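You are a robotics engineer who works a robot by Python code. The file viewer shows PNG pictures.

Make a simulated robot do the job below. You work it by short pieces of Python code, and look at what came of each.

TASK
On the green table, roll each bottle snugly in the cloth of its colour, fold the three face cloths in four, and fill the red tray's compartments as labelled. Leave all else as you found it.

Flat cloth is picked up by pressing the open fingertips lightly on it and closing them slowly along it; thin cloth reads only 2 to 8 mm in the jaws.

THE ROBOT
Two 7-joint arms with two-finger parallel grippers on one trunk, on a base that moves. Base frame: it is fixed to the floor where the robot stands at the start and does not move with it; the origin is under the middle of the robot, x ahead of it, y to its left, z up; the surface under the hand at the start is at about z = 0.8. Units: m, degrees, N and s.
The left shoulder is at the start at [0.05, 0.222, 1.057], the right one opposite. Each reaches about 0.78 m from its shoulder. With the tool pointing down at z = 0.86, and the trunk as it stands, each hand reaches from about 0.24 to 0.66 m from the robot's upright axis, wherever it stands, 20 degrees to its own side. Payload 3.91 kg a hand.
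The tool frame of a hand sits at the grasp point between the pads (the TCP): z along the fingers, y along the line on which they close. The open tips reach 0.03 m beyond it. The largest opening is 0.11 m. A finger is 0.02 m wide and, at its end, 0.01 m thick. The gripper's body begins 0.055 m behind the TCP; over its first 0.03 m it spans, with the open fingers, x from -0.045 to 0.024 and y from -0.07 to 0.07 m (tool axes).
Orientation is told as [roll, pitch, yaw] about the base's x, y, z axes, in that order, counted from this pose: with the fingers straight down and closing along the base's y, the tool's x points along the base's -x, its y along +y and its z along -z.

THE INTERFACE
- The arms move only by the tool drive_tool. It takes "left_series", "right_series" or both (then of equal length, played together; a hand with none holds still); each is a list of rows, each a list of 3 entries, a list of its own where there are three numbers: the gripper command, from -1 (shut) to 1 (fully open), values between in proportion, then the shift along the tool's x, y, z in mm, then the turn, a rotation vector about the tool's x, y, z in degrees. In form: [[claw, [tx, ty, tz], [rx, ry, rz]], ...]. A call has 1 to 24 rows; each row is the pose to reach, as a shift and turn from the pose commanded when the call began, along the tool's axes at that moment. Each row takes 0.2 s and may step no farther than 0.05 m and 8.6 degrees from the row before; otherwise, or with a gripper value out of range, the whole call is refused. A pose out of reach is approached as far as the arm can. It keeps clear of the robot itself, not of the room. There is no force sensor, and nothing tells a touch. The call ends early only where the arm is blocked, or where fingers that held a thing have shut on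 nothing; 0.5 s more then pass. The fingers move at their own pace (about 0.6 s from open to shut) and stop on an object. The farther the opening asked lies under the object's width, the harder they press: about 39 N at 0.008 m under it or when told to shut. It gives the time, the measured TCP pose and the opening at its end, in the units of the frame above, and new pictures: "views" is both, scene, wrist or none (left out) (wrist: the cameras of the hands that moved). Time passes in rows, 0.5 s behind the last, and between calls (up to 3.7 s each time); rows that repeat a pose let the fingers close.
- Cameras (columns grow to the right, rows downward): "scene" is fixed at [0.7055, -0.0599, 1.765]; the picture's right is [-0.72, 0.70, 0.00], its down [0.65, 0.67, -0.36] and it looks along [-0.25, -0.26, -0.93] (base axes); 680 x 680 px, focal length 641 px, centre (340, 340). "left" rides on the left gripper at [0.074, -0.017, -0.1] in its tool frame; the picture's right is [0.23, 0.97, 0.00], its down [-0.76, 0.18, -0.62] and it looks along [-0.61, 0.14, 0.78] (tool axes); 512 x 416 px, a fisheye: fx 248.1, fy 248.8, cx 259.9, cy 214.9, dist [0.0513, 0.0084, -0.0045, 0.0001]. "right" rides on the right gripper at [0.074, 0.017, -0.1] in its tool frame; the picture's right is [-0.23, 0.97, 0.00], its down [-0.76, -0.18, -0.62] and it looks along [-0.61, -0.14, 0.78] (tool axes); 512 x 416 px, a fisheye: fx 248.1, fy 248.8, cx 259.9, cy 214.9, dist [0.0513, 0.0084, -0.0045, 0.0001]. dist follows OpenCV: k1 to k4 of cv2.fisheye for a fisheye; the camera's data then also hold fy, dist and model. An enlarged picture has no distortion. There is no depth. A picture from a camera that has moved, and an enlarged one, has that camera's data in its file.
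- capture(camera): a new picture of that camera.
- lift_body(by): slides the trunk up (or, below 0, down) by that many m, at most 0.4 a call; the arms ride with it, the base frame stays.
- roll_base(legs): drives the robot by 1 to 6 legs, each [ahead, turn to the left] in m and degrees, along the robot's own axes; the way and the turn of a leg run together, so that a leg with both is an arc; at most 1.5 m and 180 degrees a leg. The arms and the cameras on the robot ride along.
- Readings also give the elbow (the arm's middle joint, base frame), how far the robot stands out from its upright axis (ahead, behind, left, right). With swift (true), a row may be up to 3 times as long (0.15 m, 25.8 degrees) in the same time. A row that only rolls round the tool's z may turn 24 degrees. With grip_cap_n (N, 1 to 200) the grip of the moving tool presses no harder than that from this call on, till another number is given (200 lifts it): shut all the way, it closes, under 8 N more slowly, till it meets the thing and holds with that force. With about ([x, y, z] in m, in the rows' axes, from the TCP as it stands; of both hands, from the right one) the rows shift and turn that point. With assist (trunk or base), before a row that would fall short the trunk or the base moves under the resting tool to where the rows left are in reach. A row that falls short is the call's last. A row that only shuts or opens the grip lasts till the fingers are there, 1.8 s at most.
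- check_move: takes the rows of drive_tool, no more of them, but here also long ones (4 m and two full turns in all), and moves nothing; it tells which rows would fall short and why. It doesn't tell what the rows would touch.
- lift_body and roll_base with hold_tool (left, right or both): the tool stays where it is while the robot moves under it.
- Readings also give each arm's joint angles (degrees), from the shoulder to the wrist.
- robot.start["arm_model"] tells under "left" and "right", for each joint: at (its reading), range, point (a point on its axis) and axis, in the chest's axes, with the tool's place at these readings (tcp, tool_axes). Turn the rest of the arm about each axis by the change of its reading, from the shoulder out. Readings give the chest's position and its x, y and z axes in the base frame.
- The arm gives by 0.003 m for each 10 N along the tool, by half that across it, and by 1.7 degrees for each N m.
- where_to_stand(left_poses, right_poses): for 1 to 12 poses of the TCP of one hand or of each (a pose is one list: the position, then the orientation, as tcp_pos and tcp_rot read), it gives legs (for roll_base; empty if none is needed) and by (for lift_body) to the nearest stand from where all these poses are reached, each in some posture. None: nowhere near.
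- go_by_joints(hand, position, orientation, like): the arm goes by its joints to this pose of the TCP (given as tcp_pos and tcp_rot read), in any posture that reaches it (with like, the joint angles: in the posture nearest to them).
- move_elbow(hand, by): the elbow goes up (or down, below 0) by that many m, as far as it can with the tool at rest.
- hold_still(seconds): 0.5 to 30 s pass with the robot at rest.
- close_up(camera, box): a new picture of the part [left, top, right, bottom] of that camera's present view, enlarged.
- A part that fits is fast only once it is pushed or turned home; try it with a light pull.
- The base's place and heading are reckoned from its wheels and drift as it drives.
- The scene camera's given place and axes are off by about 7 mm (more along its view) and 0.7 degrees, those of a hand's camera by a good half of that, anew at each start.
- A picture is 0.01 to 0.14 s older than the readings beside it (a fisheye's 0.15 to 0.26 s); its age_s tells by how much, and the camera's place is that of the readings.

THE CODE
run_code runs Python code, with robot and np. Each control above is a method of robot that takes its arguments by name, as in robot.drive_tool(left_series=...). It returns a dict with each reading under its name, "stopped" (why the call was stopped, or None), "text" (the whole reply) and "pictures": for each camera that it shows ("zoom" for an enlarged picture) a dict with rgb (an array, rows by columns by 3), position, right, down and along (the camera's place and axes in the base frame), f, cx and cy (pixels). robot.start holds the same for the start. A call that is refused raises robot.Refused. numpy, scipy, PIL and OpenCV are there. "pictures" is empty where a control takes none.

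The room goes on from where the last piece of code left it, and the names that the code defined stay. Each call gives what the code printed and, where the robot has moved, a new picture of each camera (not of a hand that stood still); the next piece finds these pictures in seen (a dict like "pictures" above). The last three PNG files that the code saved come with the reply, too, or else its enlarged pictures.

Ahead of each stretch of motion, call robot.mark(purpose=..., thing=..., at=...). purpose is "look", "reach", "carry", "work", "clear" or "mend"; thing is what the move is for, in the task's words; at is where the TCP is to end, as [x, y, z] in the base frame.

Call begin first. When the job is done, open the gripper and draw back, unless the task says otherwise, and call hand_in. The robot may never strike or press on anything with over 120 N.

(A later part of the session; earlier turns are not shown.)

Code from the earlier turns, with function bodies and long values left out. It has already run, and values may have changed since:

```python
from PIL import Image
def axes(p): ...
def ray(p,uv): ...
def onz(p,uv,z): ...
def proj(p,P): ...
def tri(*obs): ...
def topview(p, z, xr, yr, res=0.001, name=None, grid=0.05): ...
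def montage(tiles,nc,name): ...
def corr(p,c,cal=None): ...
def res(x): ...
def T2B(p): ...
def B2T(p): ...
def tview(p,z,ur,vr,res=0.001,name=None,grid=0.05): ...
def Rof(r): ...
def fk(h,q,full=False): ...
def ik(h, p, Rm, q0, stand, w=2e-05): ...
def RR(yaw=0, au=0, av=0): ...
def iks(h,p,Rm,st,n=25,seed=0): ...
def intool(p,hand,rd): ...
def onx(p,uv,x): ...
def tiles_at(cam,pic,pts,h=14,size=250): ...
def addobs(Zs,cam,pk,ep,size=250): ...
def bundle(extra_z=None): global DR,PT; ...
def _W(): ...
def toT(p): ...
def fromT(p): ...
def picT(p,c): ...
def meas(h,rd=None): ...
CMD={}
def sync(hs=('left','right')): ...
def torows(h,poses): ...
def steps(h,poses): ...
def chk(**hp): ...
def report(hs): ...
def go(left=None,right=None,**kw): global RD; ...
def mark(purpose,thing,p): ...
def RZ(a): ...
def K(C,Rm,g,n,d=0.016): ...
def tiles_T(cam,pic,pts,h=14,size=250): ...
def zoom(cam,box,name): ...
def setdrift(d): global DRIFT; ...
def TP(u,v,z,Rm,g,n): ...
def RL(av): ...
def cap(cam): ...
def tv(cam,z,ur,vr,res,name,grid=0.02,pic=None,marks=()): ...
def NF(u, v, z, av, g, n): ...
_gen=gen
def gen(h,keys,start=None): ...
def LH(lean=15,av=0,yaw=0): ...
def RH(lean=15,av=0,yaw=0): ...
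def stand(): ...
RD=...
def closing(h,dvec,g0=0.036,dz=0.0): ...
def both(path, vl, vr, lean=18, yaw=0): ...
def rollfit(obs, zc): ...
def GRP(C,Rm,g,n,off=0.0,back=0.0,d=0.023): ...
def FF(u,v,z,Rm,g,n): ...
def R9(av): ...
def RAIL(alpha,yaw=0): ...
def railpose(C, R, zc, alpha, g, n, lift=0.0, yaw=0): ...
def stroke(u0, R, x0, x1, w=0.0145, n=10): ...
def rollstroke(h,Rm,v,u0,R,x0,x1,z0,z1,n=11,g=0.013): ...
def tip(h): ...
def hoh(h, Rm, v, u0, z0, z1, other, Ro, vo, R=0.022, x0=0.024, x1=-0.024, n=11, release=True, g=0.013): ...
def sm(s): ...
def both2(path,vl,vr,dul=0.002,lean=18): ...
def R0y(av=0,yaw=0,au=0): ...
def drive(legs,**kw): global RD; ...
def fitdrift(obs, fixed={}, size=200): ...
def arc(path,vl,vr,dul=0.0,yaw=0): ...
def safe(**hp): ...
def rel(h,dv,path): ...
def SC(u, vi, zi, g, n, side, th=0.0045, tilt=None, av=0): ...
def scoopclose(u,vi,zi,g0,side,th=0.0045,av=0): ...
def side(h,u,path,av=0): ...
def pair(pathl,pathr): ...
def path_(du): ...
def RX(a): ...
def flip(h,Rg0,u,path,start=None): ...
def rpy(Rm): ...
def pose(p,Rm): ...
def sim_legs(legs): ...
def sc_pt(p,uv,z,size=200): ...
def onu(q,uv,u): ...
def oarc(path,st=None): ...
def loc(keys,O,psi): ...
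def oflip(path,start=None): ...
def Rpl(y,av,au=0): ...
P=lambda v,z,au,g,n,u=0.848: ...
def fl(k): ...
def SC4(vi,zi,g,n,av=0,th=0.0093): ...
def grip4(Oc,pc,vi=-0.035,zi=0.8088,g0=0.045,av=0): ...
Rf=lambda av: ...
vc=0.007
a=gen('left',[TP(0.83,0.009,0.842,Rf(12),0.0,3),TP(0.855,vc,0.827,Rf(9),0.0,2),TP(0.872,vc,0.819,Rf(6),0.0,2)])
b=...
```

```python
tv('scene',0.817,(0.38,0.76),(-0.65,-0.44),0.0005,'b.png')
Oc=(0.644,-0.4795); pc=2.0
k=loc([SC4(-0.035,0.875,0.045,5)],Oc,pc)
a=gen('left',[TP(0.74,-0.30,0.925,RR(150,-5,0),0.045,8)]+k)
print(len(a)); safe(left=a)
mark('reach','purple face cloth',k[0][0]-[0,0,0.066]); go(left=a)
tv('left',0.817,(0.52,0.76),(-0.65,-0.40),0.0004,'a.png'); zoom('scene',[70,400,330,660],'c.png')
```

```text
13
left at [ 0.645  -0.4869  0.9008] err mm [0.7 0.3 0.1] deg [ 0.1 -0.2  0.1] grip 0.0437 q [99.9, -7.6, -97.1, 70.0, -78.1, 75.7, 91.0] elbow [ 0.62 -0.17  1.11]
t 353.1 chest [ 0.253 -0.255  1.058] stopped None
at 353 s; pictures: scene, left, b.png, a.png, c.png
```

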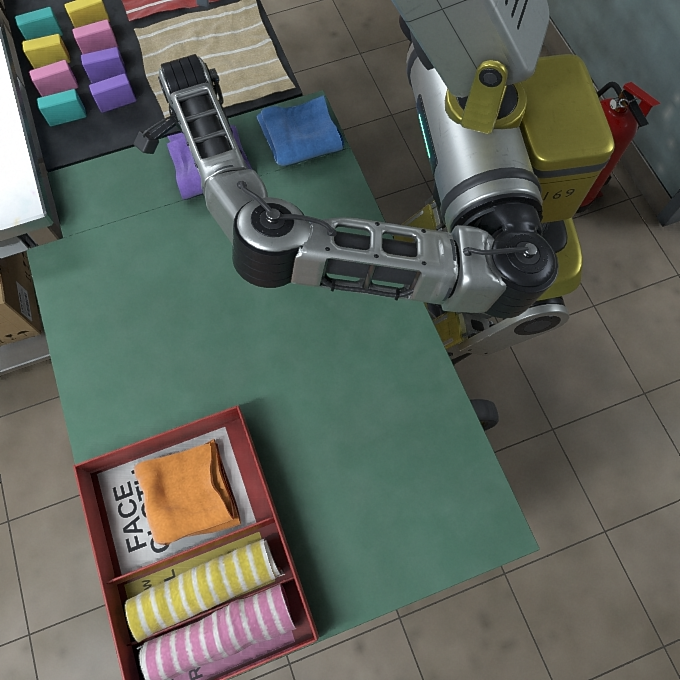

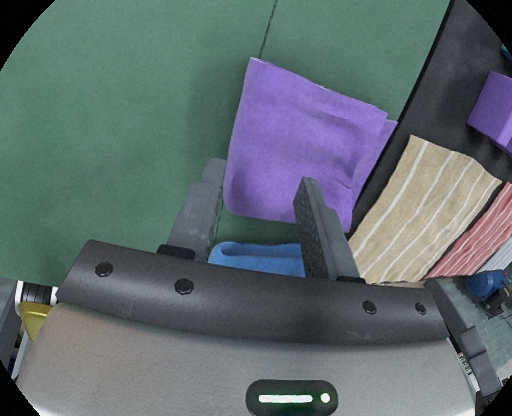

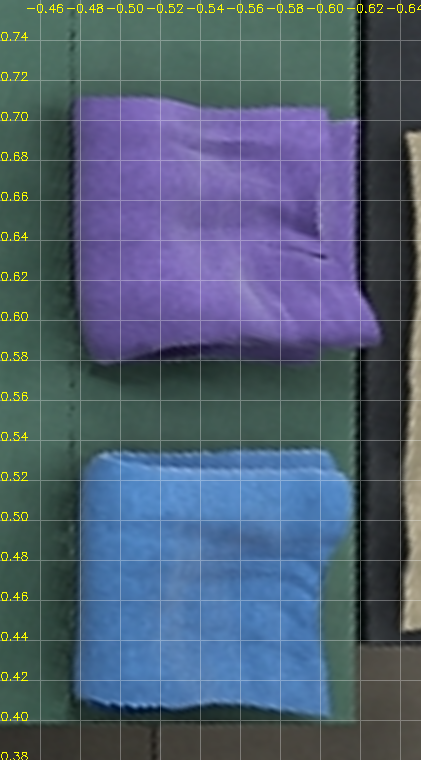

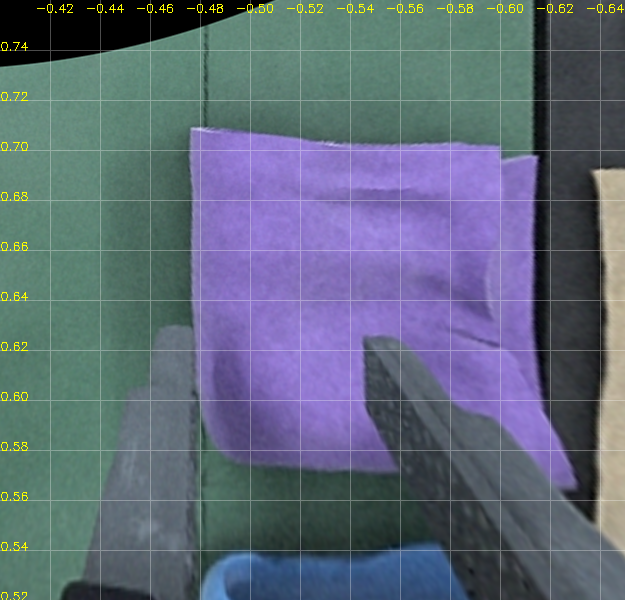

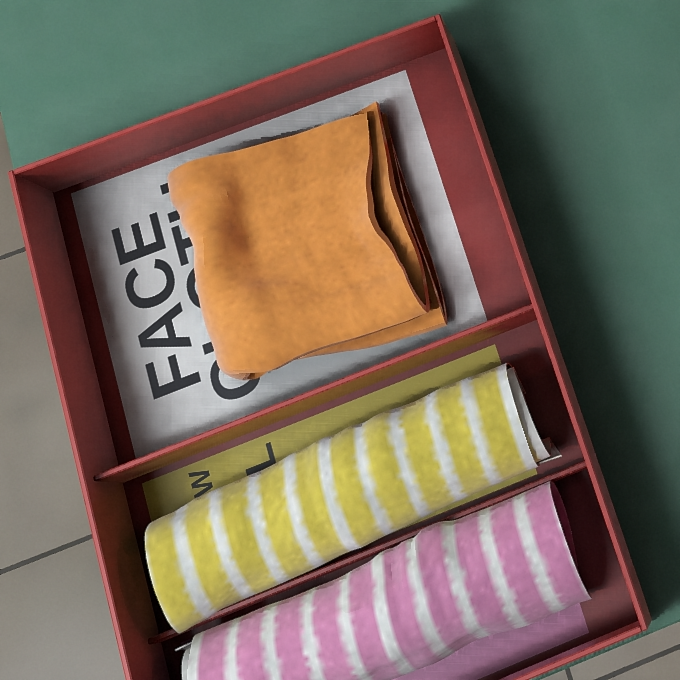

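```python
Oc=(0.643,-0.478); pc=1.0
a,b=grip4(Oc,pc,zi=0.8095)
safe(left=a+b)
go(left=a); go(left=b,grip_cap_n=25)
zoom('left',[170,20,400,250],'a.png')
assert 0.006<RD['left_grip_width']<0.018
Rh=CMD['left'][1].copy(); t=tip('left'); print(t)
mark('carry','purple face cloth',[0.797,0.01,0.86])
a=gen('left',[TP(t[0],t[1],0.845,Rh,0.0,3),TP(t[0]+0.002,t[1]+0.012,0.895,Rh,0.0,3),TP(t[0]+0.015,t[1]+0.05,0.955,Rh,0.0,3)])
safe(left=a); go(left=a)
zoom('left',[130,20,380,270],'b.png'); zoom('right',[362,0,512,150],'c.png')
```

```text
left at [ 0.6435 -0.4849  0.8375] err mm [0.4 0.7 2.3] deg [-0.1 -0.2 -0.1] grip 0.0437 q [93.8, -7.8, -101.8, 70.8, -82.6, 69.7, 90.7] elbow [ 0.62 -0.17  1.07]
t 354.6 chest [ 0.252 -0.255  1.058] stopped None
left at [ 0.6433 -0.4957  0.8375] err mm [-0.1  1.   1.7] deg [-0.2 -0.  -0.2] grip 0.0101 q [90.8, 0.0, -100.3, 80.7, -89.3, 54.8, 94.1] elbow [ 0.64 -0.13  1.06]
t 356.9 chest [ 0.253 -0.255  1.058] stopped None
[ 0.6435 -0.5094  0.8086]
left at [ 0.6581 -0.447   0.9816] err mm [-0.2 -0.3 -0.6] deg [-0.1 -0.  -0.3] grip 0.0096 q [104.2, 9.8, -89.7, 86.8, -76.3, 68.3, 90.5] elbow [ 0.64 -0.08  1.13]
t 359.8 chest [ 0.253 -0.255  1.059] stopped None
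at 360 s; pictures: scene, left, a.png, b.png, c.png
```

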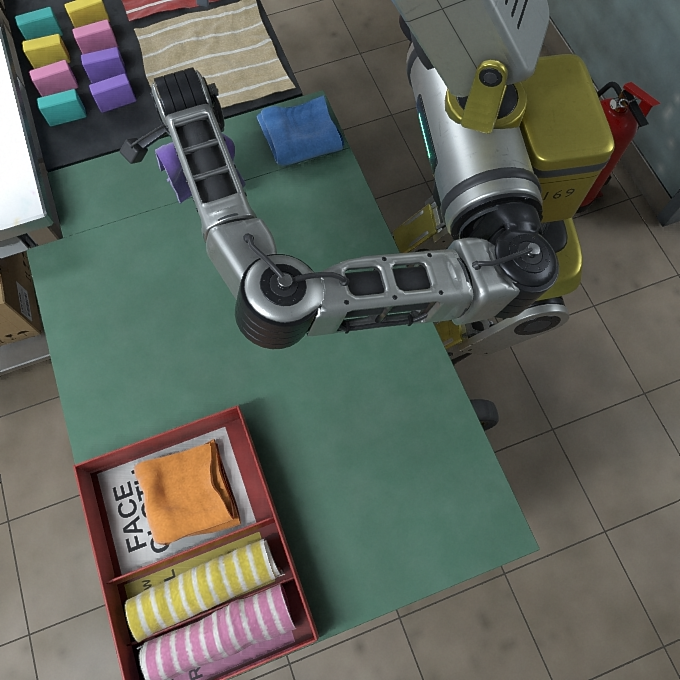

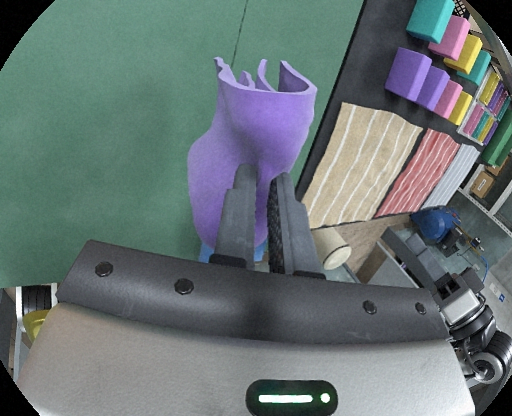

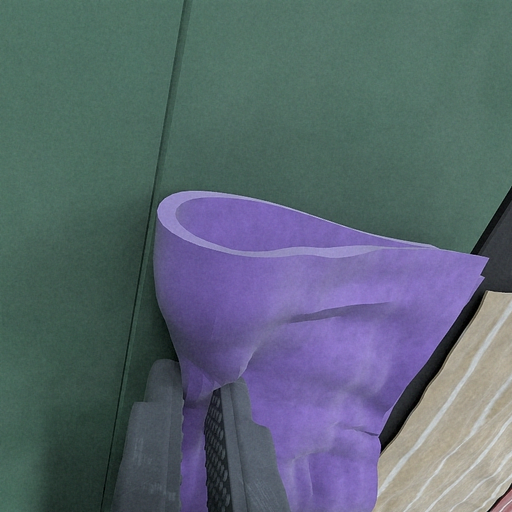

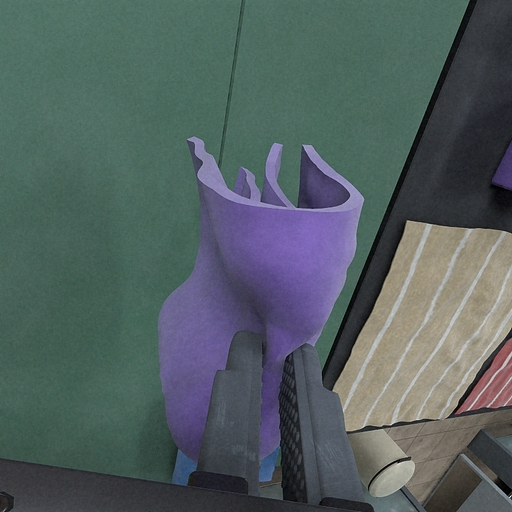

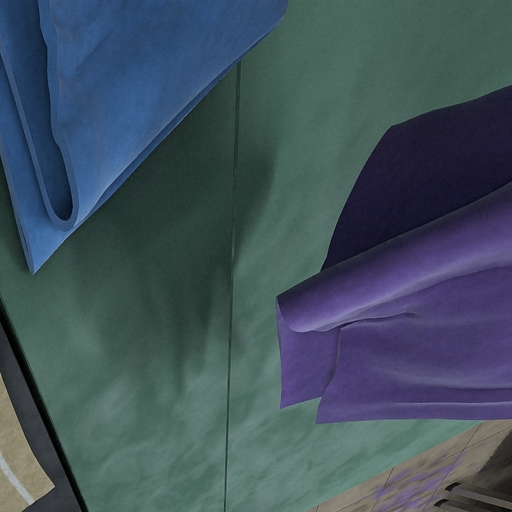

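```python
zoom('left',[225,140,305,220],'a.png'); zoom('left',[160,40,360,280],'b.png'); zoom('scene',[120,100,260,240],'c.png')
```

```text
at 361 s; pictures: a.png, b.png, c.png
```

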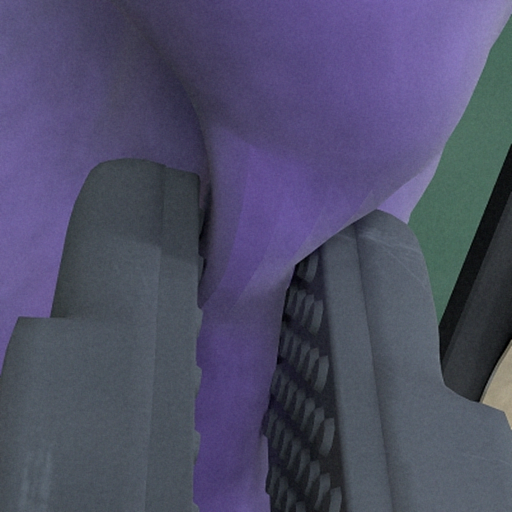

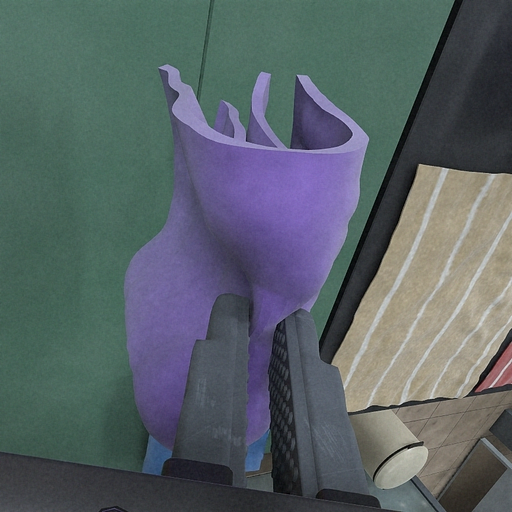

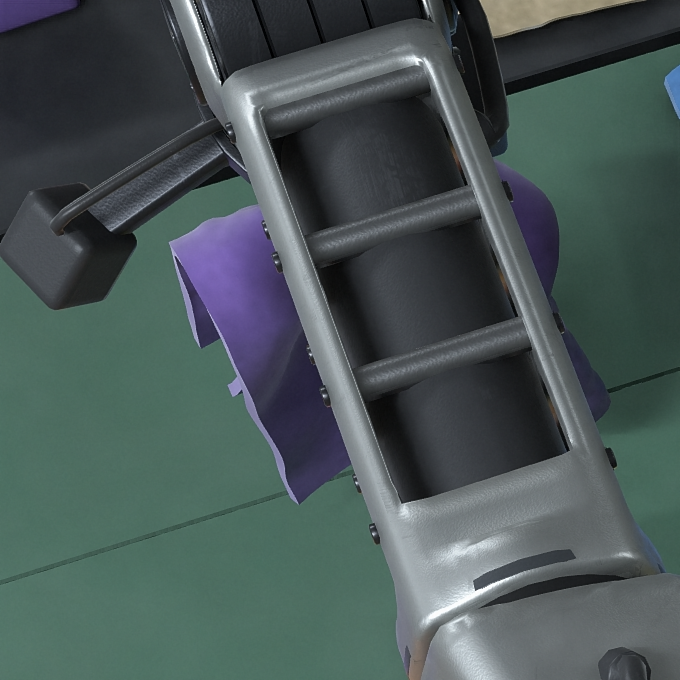

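```python
Rn=lambda av: RR(270,0,av)
Rl25=fl(TP(0,0,0,RR(0,-25,0),0,0))[1]
a=gen('left',[TP(0.76,-0.28,0.99,RZ(40)@Rl25,0.0,7),TP(0.90,-0.09,0.995,RZ(75)@fl(TP(0,0,0,RR(0,-30,0),0,0))[1],0.0,7),TP(0.965,-0.01,0.995,Rn(-35),0.0,4)])
b=gen('left',[TP(1.02,0.010,0.985,Rn(-38),0.0,3),TP(1.025,0.010,0.94,Rn(-38),0.0,2),TP(0.995,0.010,0.912,Rn(-36),0.0,2),TP(0.945,0.010,0.903,Rn(-33),0.0,3),TP(0.905,0.010,0.89,Rn(-30),0.0,2)],start=a[-1][:2])
print(len(a),len(b)); safe(left=a); go(left=a)
safe(left=b)
zoom('left',[130,20,380,270],'a.png')
```

```text
18 12
left at [ 0.9478 -0.0097  1.019 ] err mm [-0.   0.3 -0.6] deg [-0.1  0.  -0.1] grip 0.0078 q [111.7, 49.7, -103.5, 69.1, -96.5, 67.9, 123.1] elbow [0.58 0.12 1.13]
t 365.7 chest [ 0.253 -0.255  1.058] stopped None
at 366 s; pictures: scene, left, a.png
```

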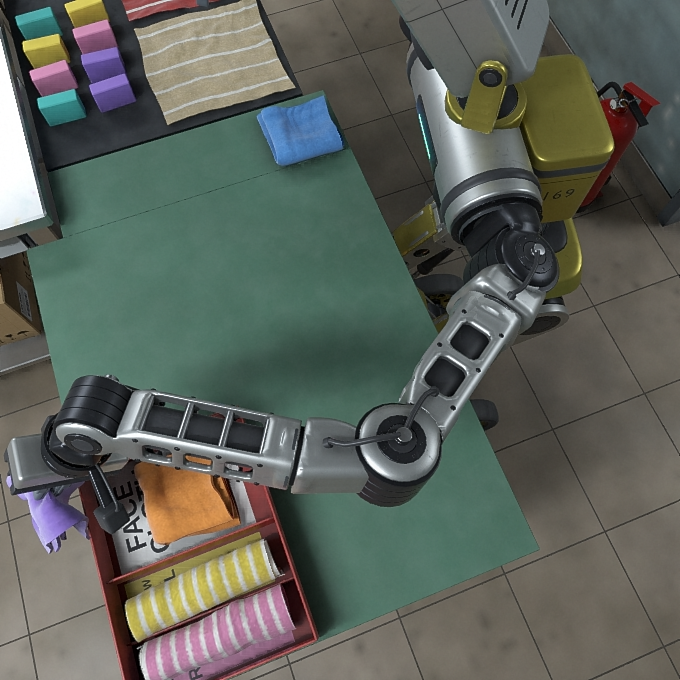

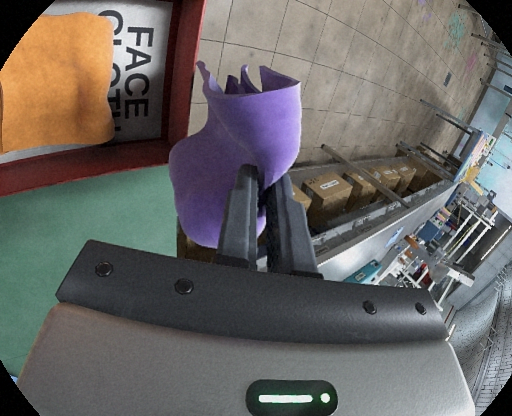

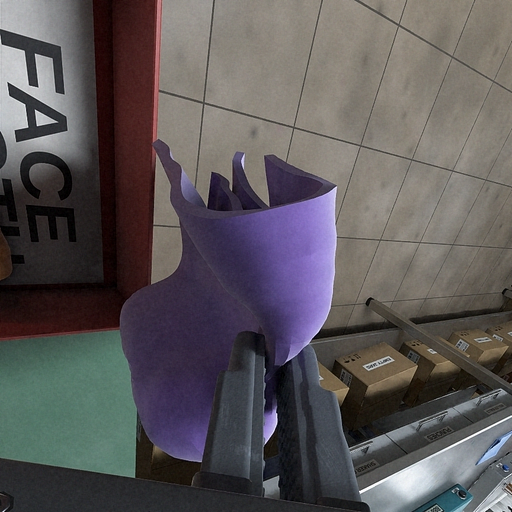

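```python
zoom('left',[225,140,305,220],'a.png'); pl=zoom('left',[160,40,360,280],'b.png'); ps=zoom('scene',[0,450,120,570],'c.png')
```

```text
at 368 s; pictures: a.png, b.png, c.png
```

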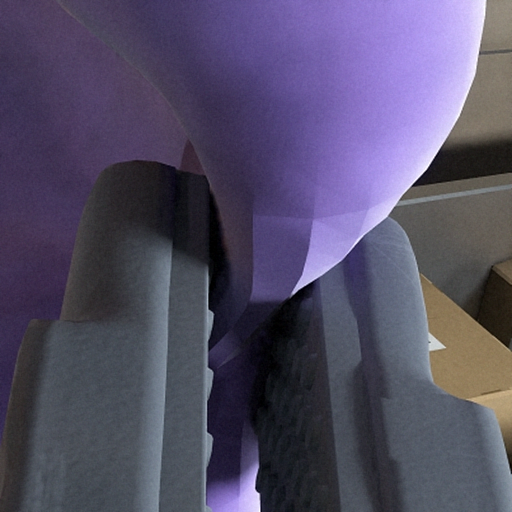

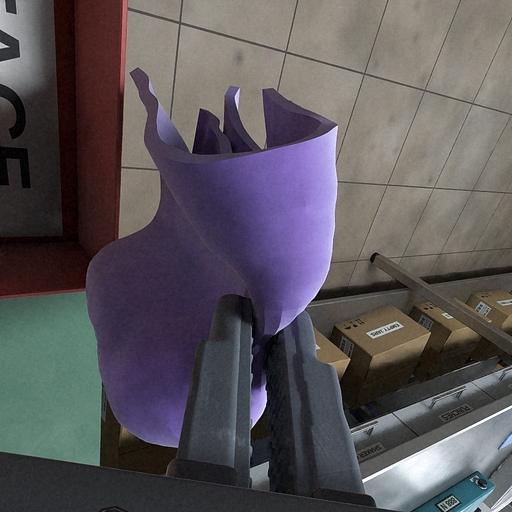

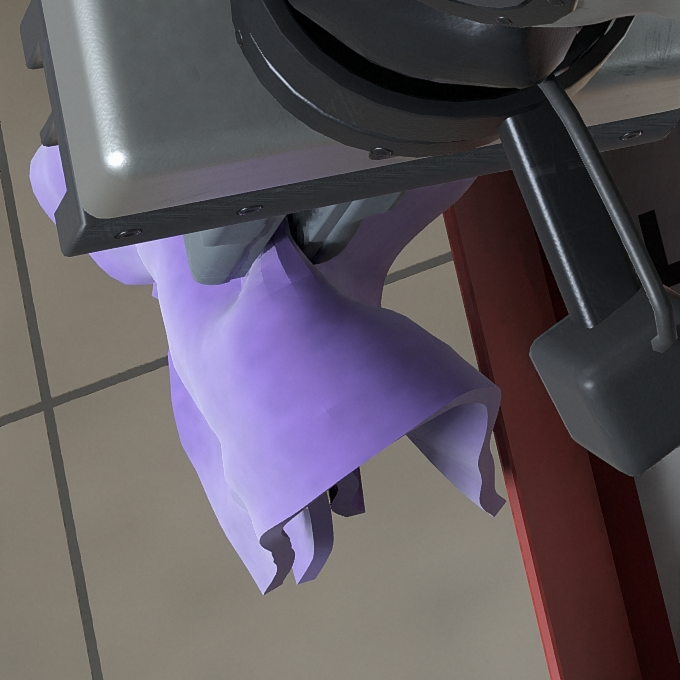

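```python
t=tip('left'); print(t)
for a_,b_ in [((137,72),(498,515)),((205,110),(350,512)),((232,88),(305,582)),((268,90),(268,592))]:
    x=tri((picT(pl,'left'),a_),(picT(ps,'scene'),b_)); print(np.round(x[0]-t,3),x[1])
```

```text
[ 0.965 -0.01   0.995]
[ 0.009  0.047 -0.125] [0.0001, 0.0001]
[ 0.036  0.039 -0.11 ] [0.0012, 0.0012]
[ 0.05   0.049 -0.113] [0.0006, 0.0006]
[ 0.046  0.055 -0.081] [0.0005, 0.0005]
at 368 s; pictures: none, as the robot has not moved
```

```python
vc=0.024
b=gen('left',[TP(1.008,0.018,0.988,Rn(-38),0.0,2),TP(1.018,vc,0.945,Rn(-38),0.0,2),TP(0.995,vc,0.915,Rn(-36),0.0,2),TP(0.945,vc,0.903,Rn(-33),0.0,3),TP(0.90,vc,0.892,Rn(-30),0.0,3)])
safe(left=b); go(left=b)
zoom('left',[110,0,410,300],'a.png'); zoom('scene',[50,420,230,600],'b.png'); tv('left',0.865,(0.76,1.04),(-0.09,0.12),0.0004,'c.png',grid=0.02)
```

```text
left at [0.885  0.0239 0.9176] err mm [-0.  -0.1 -0.4] deg [ 0.   0.1 -0.1] grip 0.0075 q [105.7, 64.1, -106.8, 88.3, -101.9, 63.6, 130.1] elbow [0.54 0.17 1.09]
t 370.4 chest [ 0.253 -0.255  1.058] stopped None
at 371 s; pictures: scene, left, a.png, b.png, c.png
```

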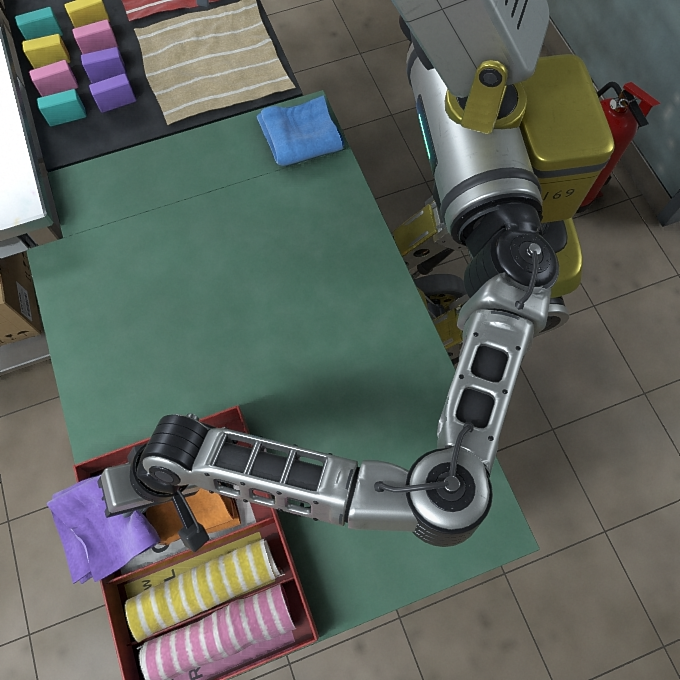

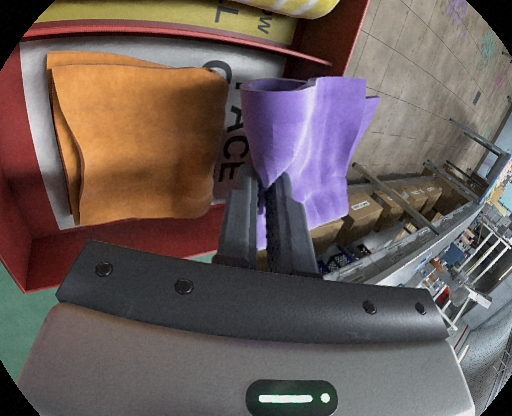

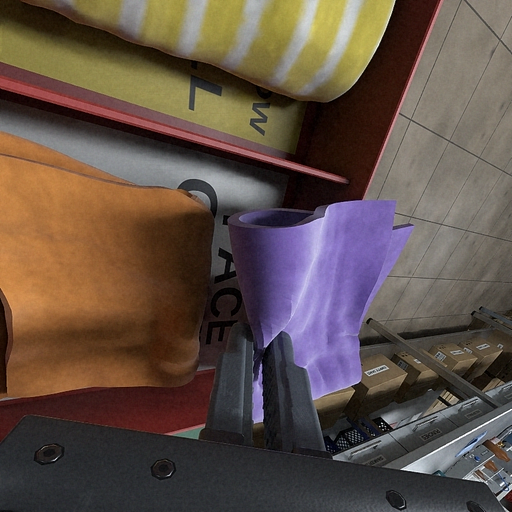

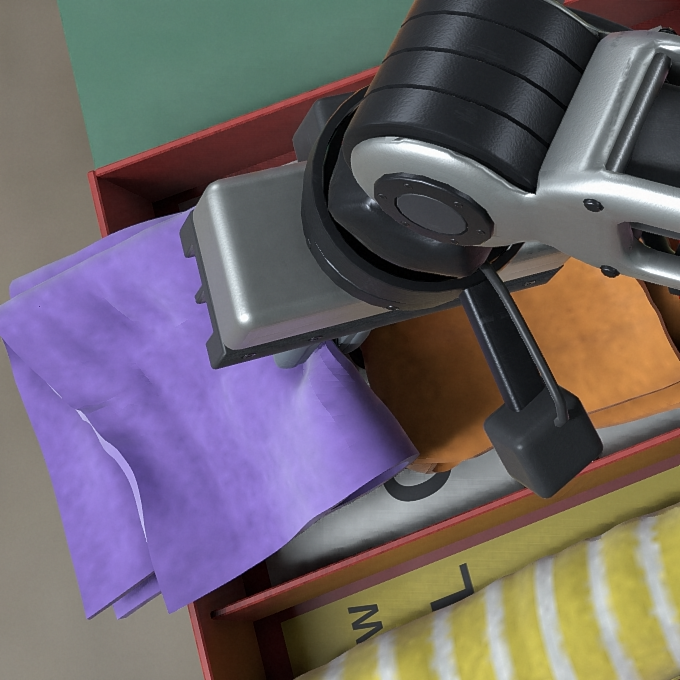

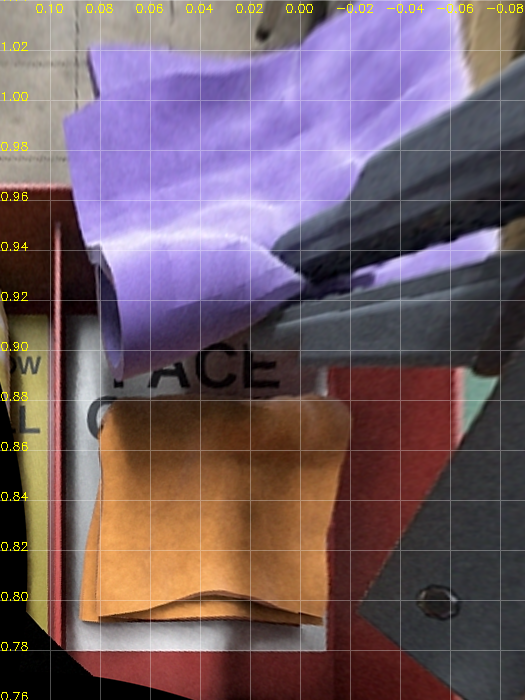

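```python
vc=0.015
a=gen('left',[TP(0.86,vc,0.878,Rn(-28),0.0,3),TP(0.82,vc,0.862,Rn(-26),0.0,3),TP(0.798,vc,0.843,Rn(-24),0.0,3)])
safe(left=a); go(left=a)
zoom('left',[130,0,410,280],'a.png'); zoom('scene',[80,410,260,590],'b.png'); tv('left',0.84,(0.72,0.98),(-0.09,0.12),0.0004,'c.png',grid=0.02)
```

```text
left at [0.786  0.0149 0.8702] err mm [ 0.2 -0.1 -0.2] deg [-0.  -0.1 -0.1] grip 0.0075 q [103.0, 75.8, -107.7, 110.8, -107.5, 68.1, 141.1] elbow [0.5  0.21 1.07]
t 372.9 chest [ 0.253 -0.255  1.058] stopped None
at 373 s; pictures: scene, left, a.png, b.png, c.png
```

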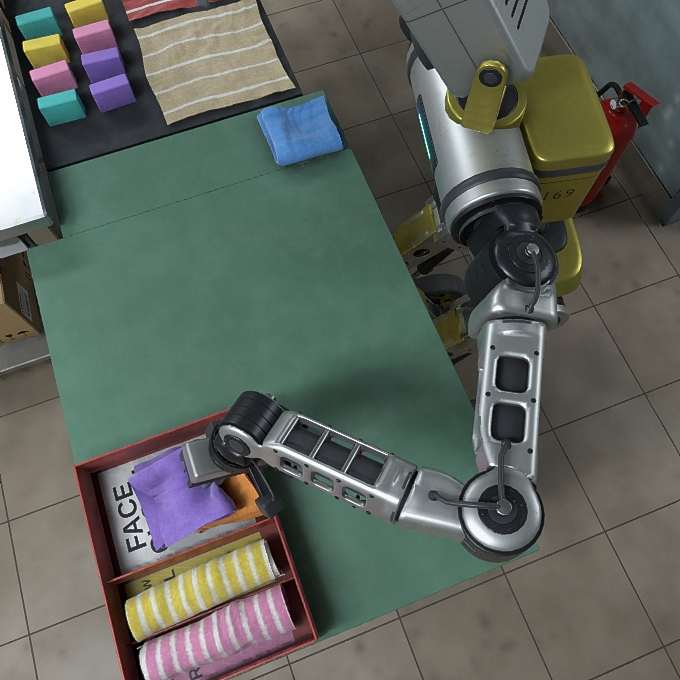

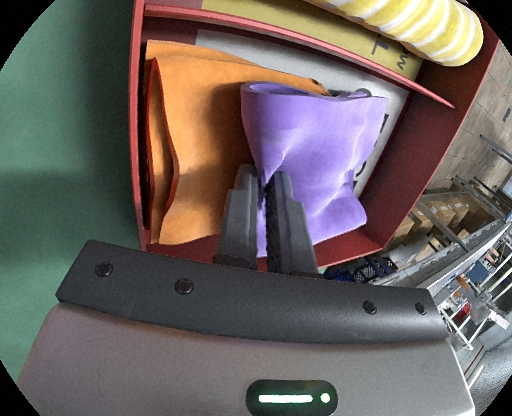

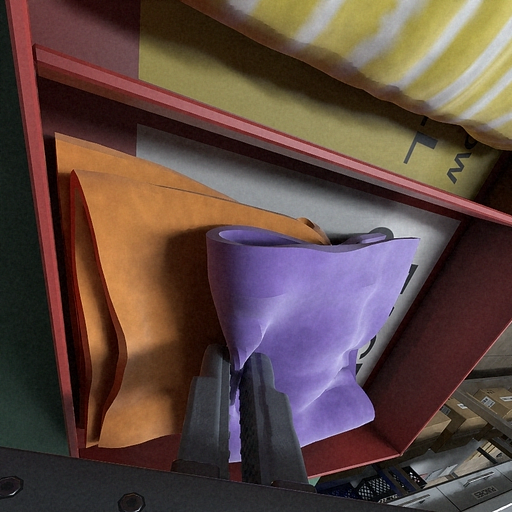

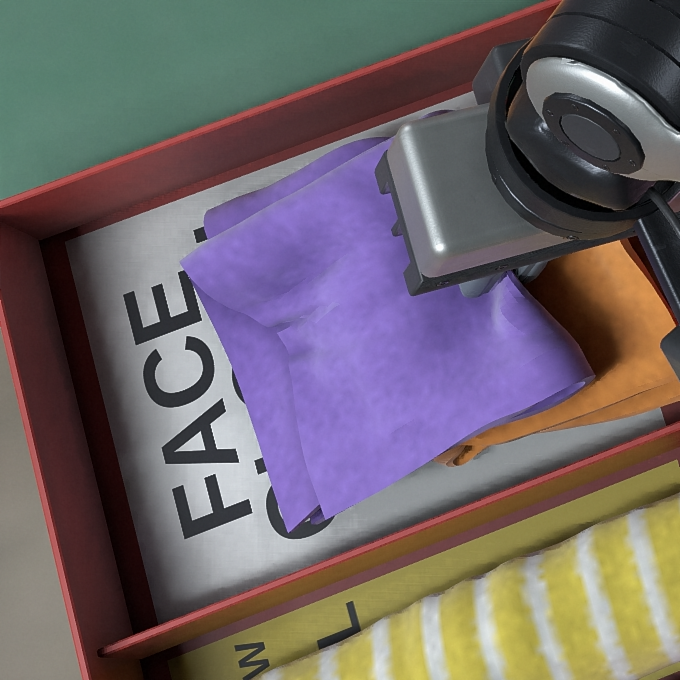

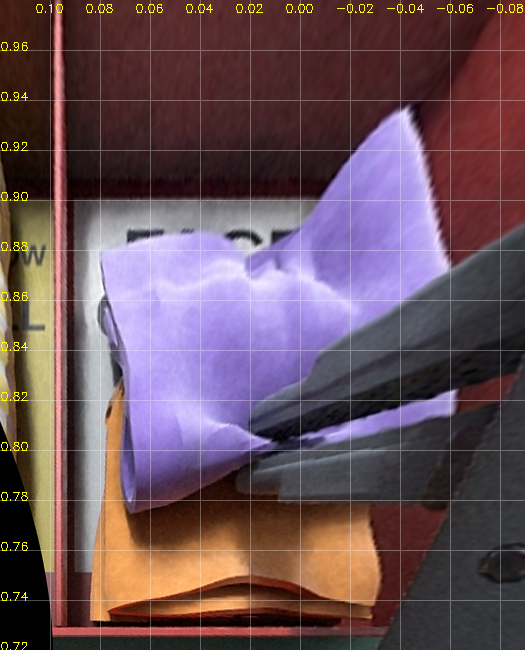

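```python
a=gen('left',[TP(0.792,vc,0.875,Rn(-24),0.0,3),TP(0.776,vc,0.868,Rn(-22),0.0,2),TP(0.765,vc,0.845,Rn(-20),0.0,3)])
b=_gen('left',[TP(0.768,vc,0.846,Rn(-20),0.020,1),TP(0.772,vc,0.849,Rn(-20),0.030,2),TP(0.772,vc,0.875,Rn(-17),0.036,3),TP(0.745,-0.03,0.935,RZ(-8)@Rn(-12),0.045,3)],a[-1][:2])
safe(left=a+b); go(left=a)
zoom('left',[130,0,410,280],'a.png')
mark('clear','purple face cloth',b[-1][0])
go(left=b)
zoom('left',[150,0,450,300],'b.png'); zoom('scene',[100,410,280,590],'c.png')
```

```text
left at [0.7553 0.0143 0.8735] err mm [ 0.6 -0.7  0.3] deg [-0.  -0.1 -0.1] grip 0.0075 q [106.5, 78.4, -109.6, 115.3, -104.1, 72.5, 141.5] elbow [0.49 0.22 1.07]
t 375.0 chest [ 0.253 -0.255  1.058] stopped None
left at [ 0.7392 -0.0293  0.964 ] err mm [ 0.4 -0.2 -0.3] deg [ 0.2 -0.  -0.1] grip 0.0445 q [113.9, 69.8, -100.3, 111.3, -86.7, 90.0, 135.2] elbow [0.52 0.19 1.1 ]
t 377.5 chest [ 0.253 -0.255  1.058] stopped None
at 377 s; pictures: scene, left, a.png, b.png, c.png
```

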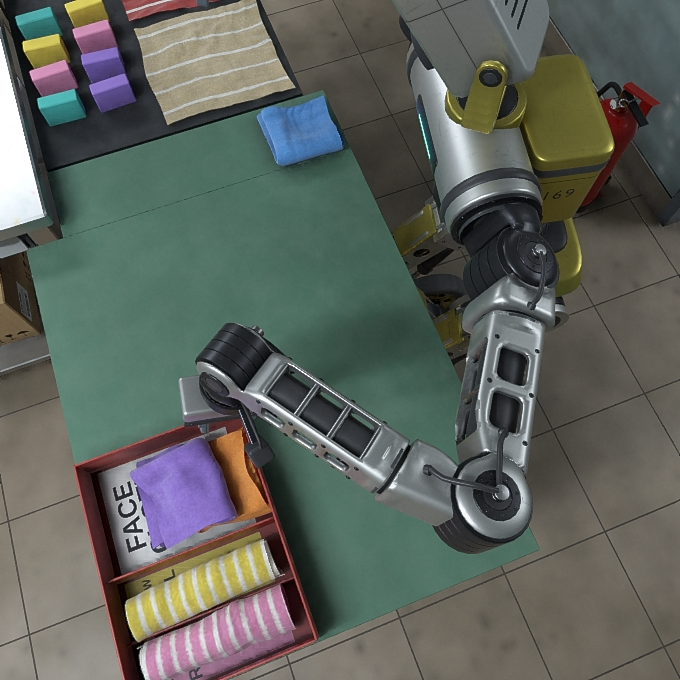

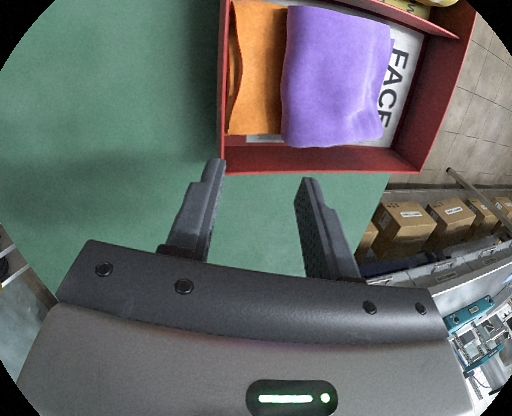

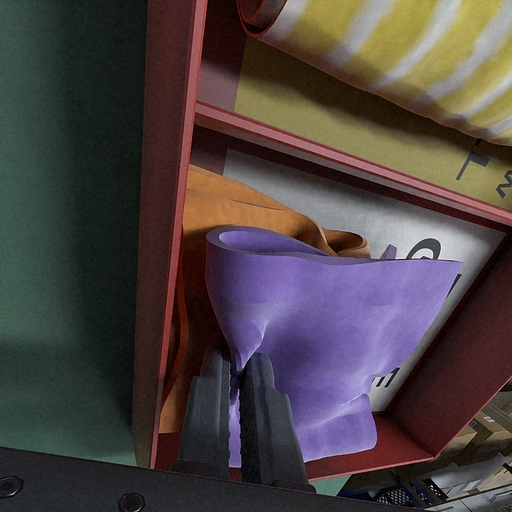

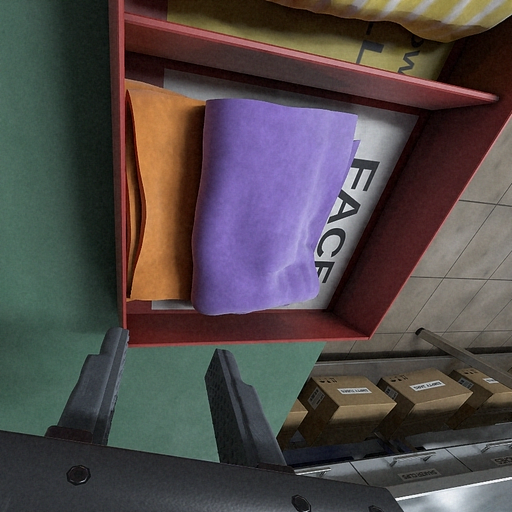

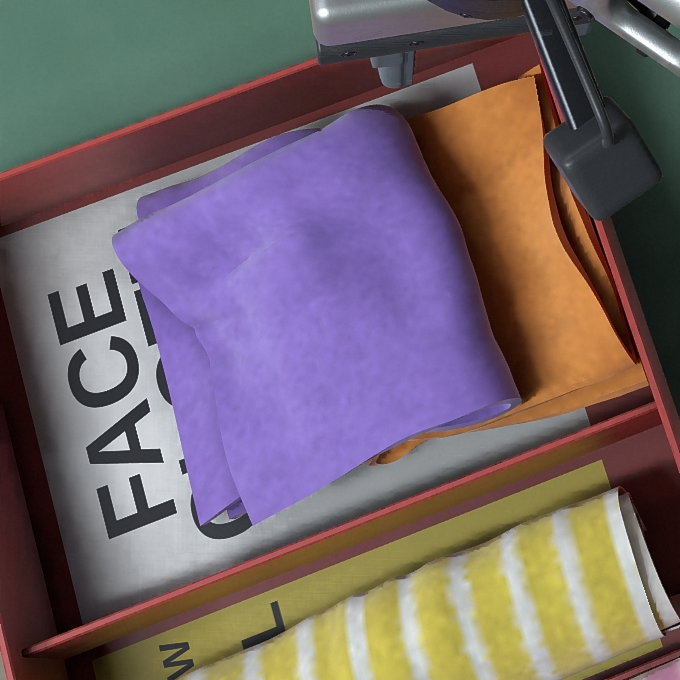

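```python
ps=zoom('scene',[125,425,255,555],'a.png'); pl=zoom('left',[260,0,420,160],'b.png'); tv('scene',0.835,(0.72,0.98),(-0.09,0.12),0.0004,'c.png',grid=0.02)
```

```text
at 377 s; pictures: a.png, b.png, c.png
```

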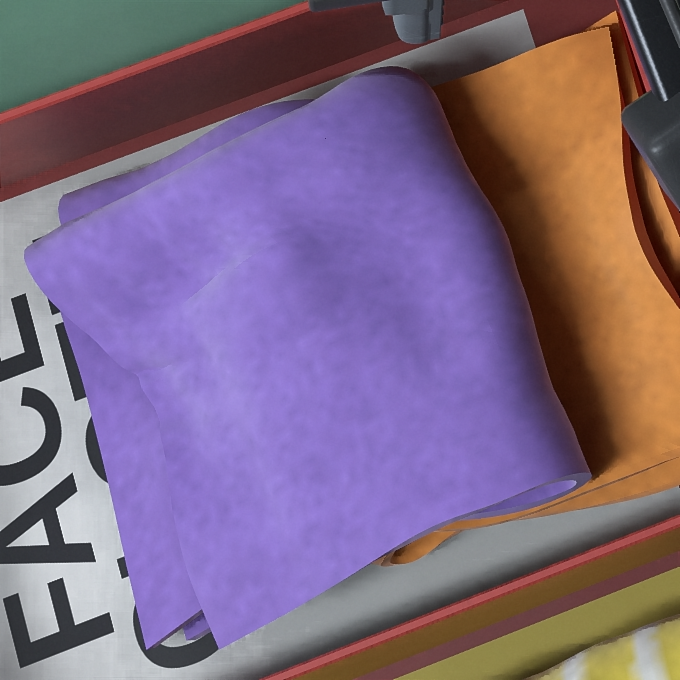

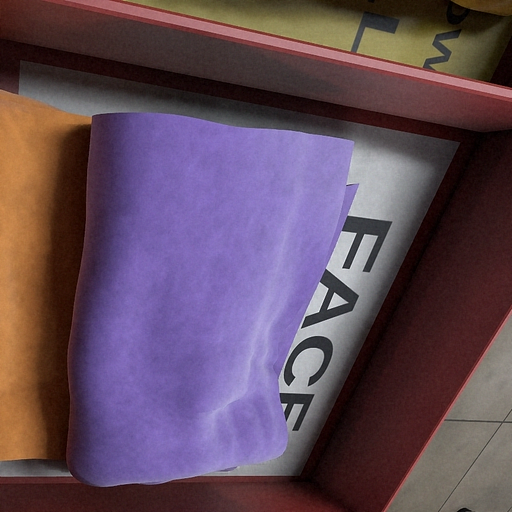

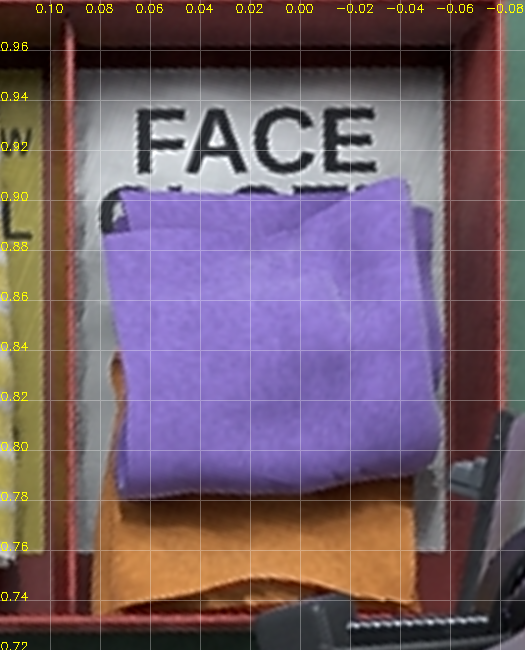

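```python
L_,S_=picT(pl,'left'),picT(ps,'scene')
for n,a_,b_ in [('top FL',(354,141),(219,650)),('2nd FL',(358,184),(146,650)),('crease L',(92,116),(588,478)),('tube end',(286,445),(27,255)),('pleat',(275,372),(135,372)),('crease R',(80,480),(420,75))]:
    print(n,tri((L_,a_),(S_,b_)))
```

```text
top FL (array([0.8859, 0.0808, 0.8301]), [0.0014, 0.0014])
2nd FL (array([0.9082, 0.0711, 0.8139]), [0.0012, 0.0012])
crease L (array([0.7789, 0.0747, 0.8398]), [0.0018, 0.0018])
tube end (array([ 0.9069, -0.0345,  0.8398]), [0.0035, 0.0035])
pleat (array([0.8885, 0.0018, 0.8325]), [0.0003, 0.0003])
crease R (array([ 0.7899, -0.0437,  0.8533]), [0.0001, 0.0001])
at 377 s; pictures: none, as the robot has not moved
```

```python
Oc=(0.469,-0.480); pc=-2.0
k=loc([SC4(-0.036,0.875,0.045,6)],Oc,pc)
a=gen('left',[TP(0.58,-0.30,0.925,RR(210,-6,-3),0.045,8)]+k)
print(len(a)); safe(left=a)
mark('reach','blue face cloth',k[0][0]-[0,0,0.066]); go(left=a)
tv('left',0.817,(0.36,0.60),(-0.65,-0.40),0.0004,'a.png')
```

```text
14
left at [ 0.468  -0.4891  0.9   ] err mm [-0.7 -0.4 -0.7] deg [ 0.  -0.1  0.2] grip 0.0445 q [104.5, -15.0, -94.2, 94.6, -81.6, 72.6, 119.6] elbow [ 0.6  -0.2   1.13]
t 380.8 chest [ 0.253 -0.255  1.058] stopped None
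at 381 s; pictures: scene, left, a.png
```

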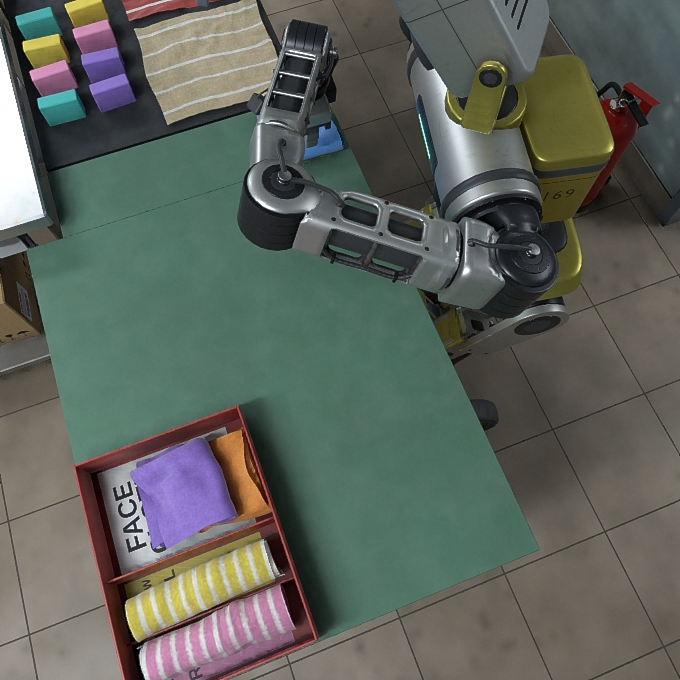

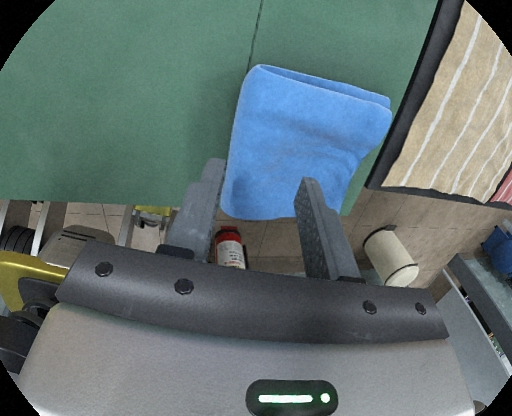

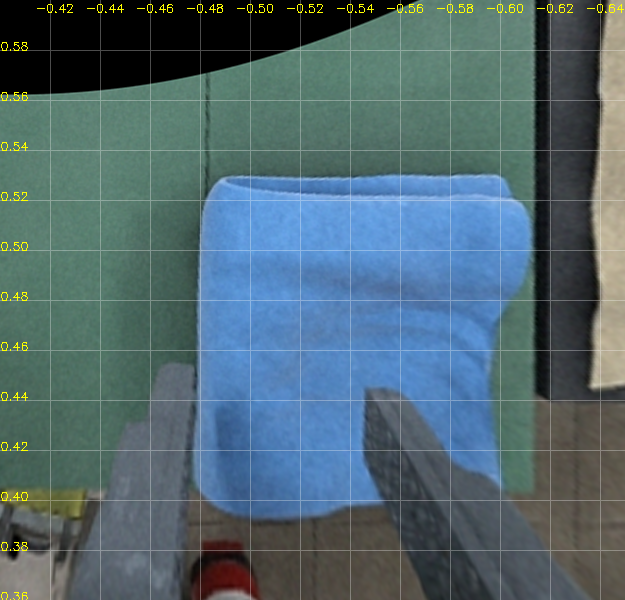

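```python
Oc=(0.467,-0.479); pc=-1.5
a,b=grip4(Oc,pc,vi=-0.036,zi=0.8088)
safe(left=a+b)
go(left=a); go(left=b,grip_cap_n=25)
zoom('left',[170,20,400,250],'a.png')
assert 0.006<RD['left_grip_width']<0.018
Rh=CMD['left'][1].copy(); t=tip('left'); print(t)
mark('carry','blue face cloth',[0.888,0.01,0.89])
a=gen('left',[TP(t[0],t[1],0.845,Rh,0.0,3),TP(t[0]+0.004,t[1]+0.012,0.895,Rh,0.0,3),TP(t[0]+0.03,t[1]+0.05,0.955,Rh,0.0,3)])
safe(left=a); go(left=a)
zoom('left',[130,20,380,270],'b.png'); zoom('scene',[220,70,380,230],'c.png')
```

```text
left at [ 0.4666 -0.4875  0.8366] err mm [-0.2  0.2  2.1] deg [-0.4 -0.2 -0.3] grip 0.0445 q [98.9, -16.3, -102.2, 95.3, -88.4, 66.0, 122.2] elbow [ 0.6  -0.21  1.1 ]
t 382.4 chest [ 0.253 -0.255  1.058] stopped None
left at [ 0.4659 -0.4983  0.8373] err mm [-0.6  0.4  2.2] deg [-0.3  0.2 -0.3] grip 0.0109 q [96.9, -10.4, -103.8, 104.2, -103.9, 53.5, 131.5] elbow [ 0.61 -0.18  1.09]
t 384.9 chest [ 0.252 -0.254  1.058] stopped None
[ 0.4662 -0.5114  0.8079]
left at [ 0.4968 -0.4486  0.9825] err mm [0.3 0.1 0.3] deg [0.2 0.1 0.1] grip 0.0096 q [109.0, 3.7, -85.8, 110.4, -82.6, 66.6, 120.7] elbow [ 0.62 -0.11  1.16]
t 387.1 chest [ 0.253 -0.255  1.058] stopped None
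at 387 s; pictures: scene, left, a.png, b.png, c.png
```

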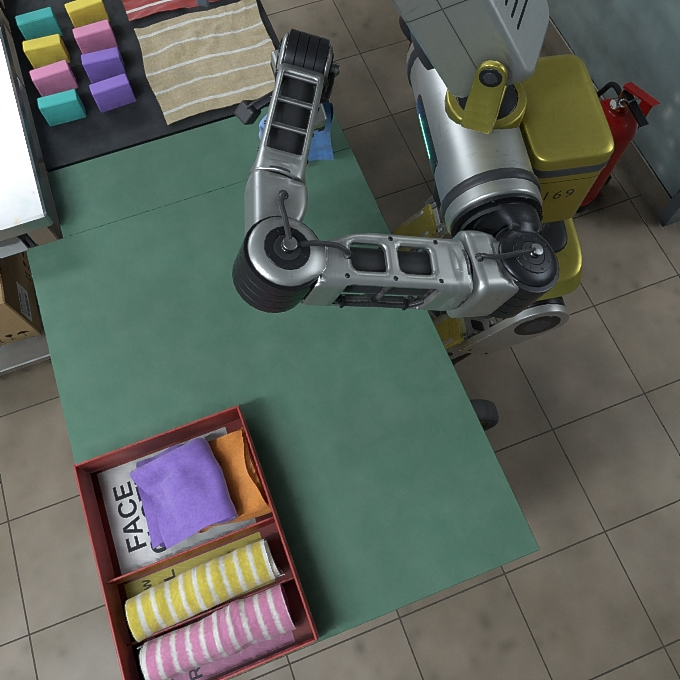

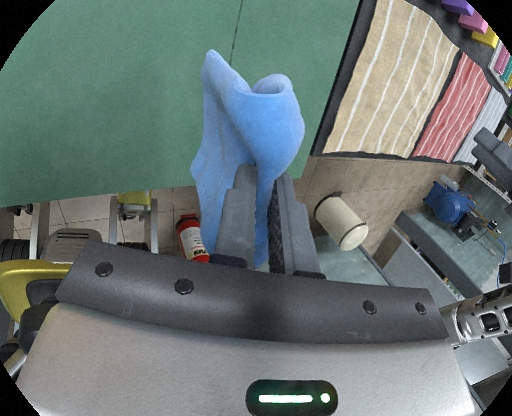

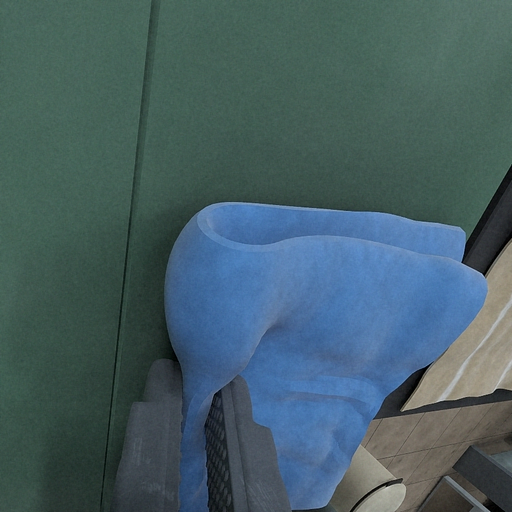

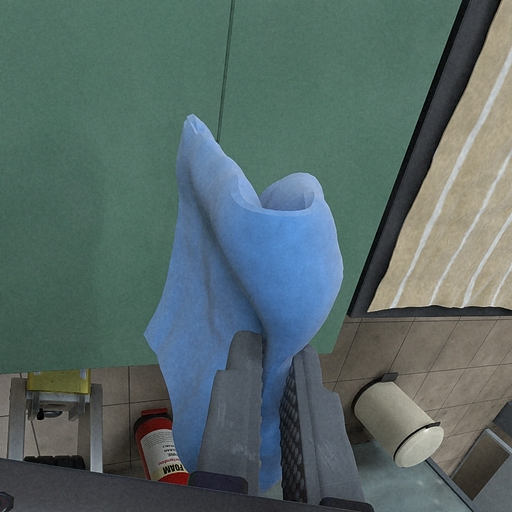

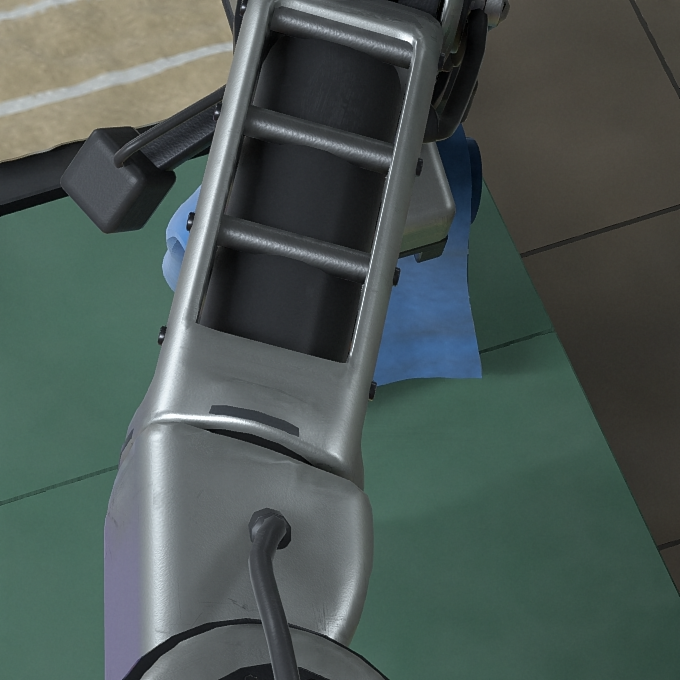

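```python
vc=0.017
a=gen('left',[TP(0.59,-0.20,0.965,RZ(-48)@fl(TP(0,0,0,RR(0,-20,0),0,0))[1],0.0,7),TP(0.665,0.0,0.945,Rf(17),0.0,6),TP(0.695,vc,0.915,Rf(19),0.0,2),TP(0.755,vc,0.908,Rf(19),0.0,3),TP(0.80,vc,0.903,Rf(18),0.0,3)])
print(len(a)); safe(left=a); go(left=a)
zoom('left',[130,0,430,300],'a.png'); zoom('scene',[120,390,320,590],'b.png')
```

```text
22
left at [0.8098 0.0163 0.9311] err mm [ 0.6 -0.7 -0.4] deg [ 0.1 -0.1  0. ] grip 0.0091 q [99.8, 48.8, -96.9, 60.4, -77.2, 110.0, -64.7] elbow [0.6  0.11 1.09]
t 393.8 chest [ 0.253 -0.255  1.058] stopped None
at 394 s; pictures: scene, left, a.png, b.png
```

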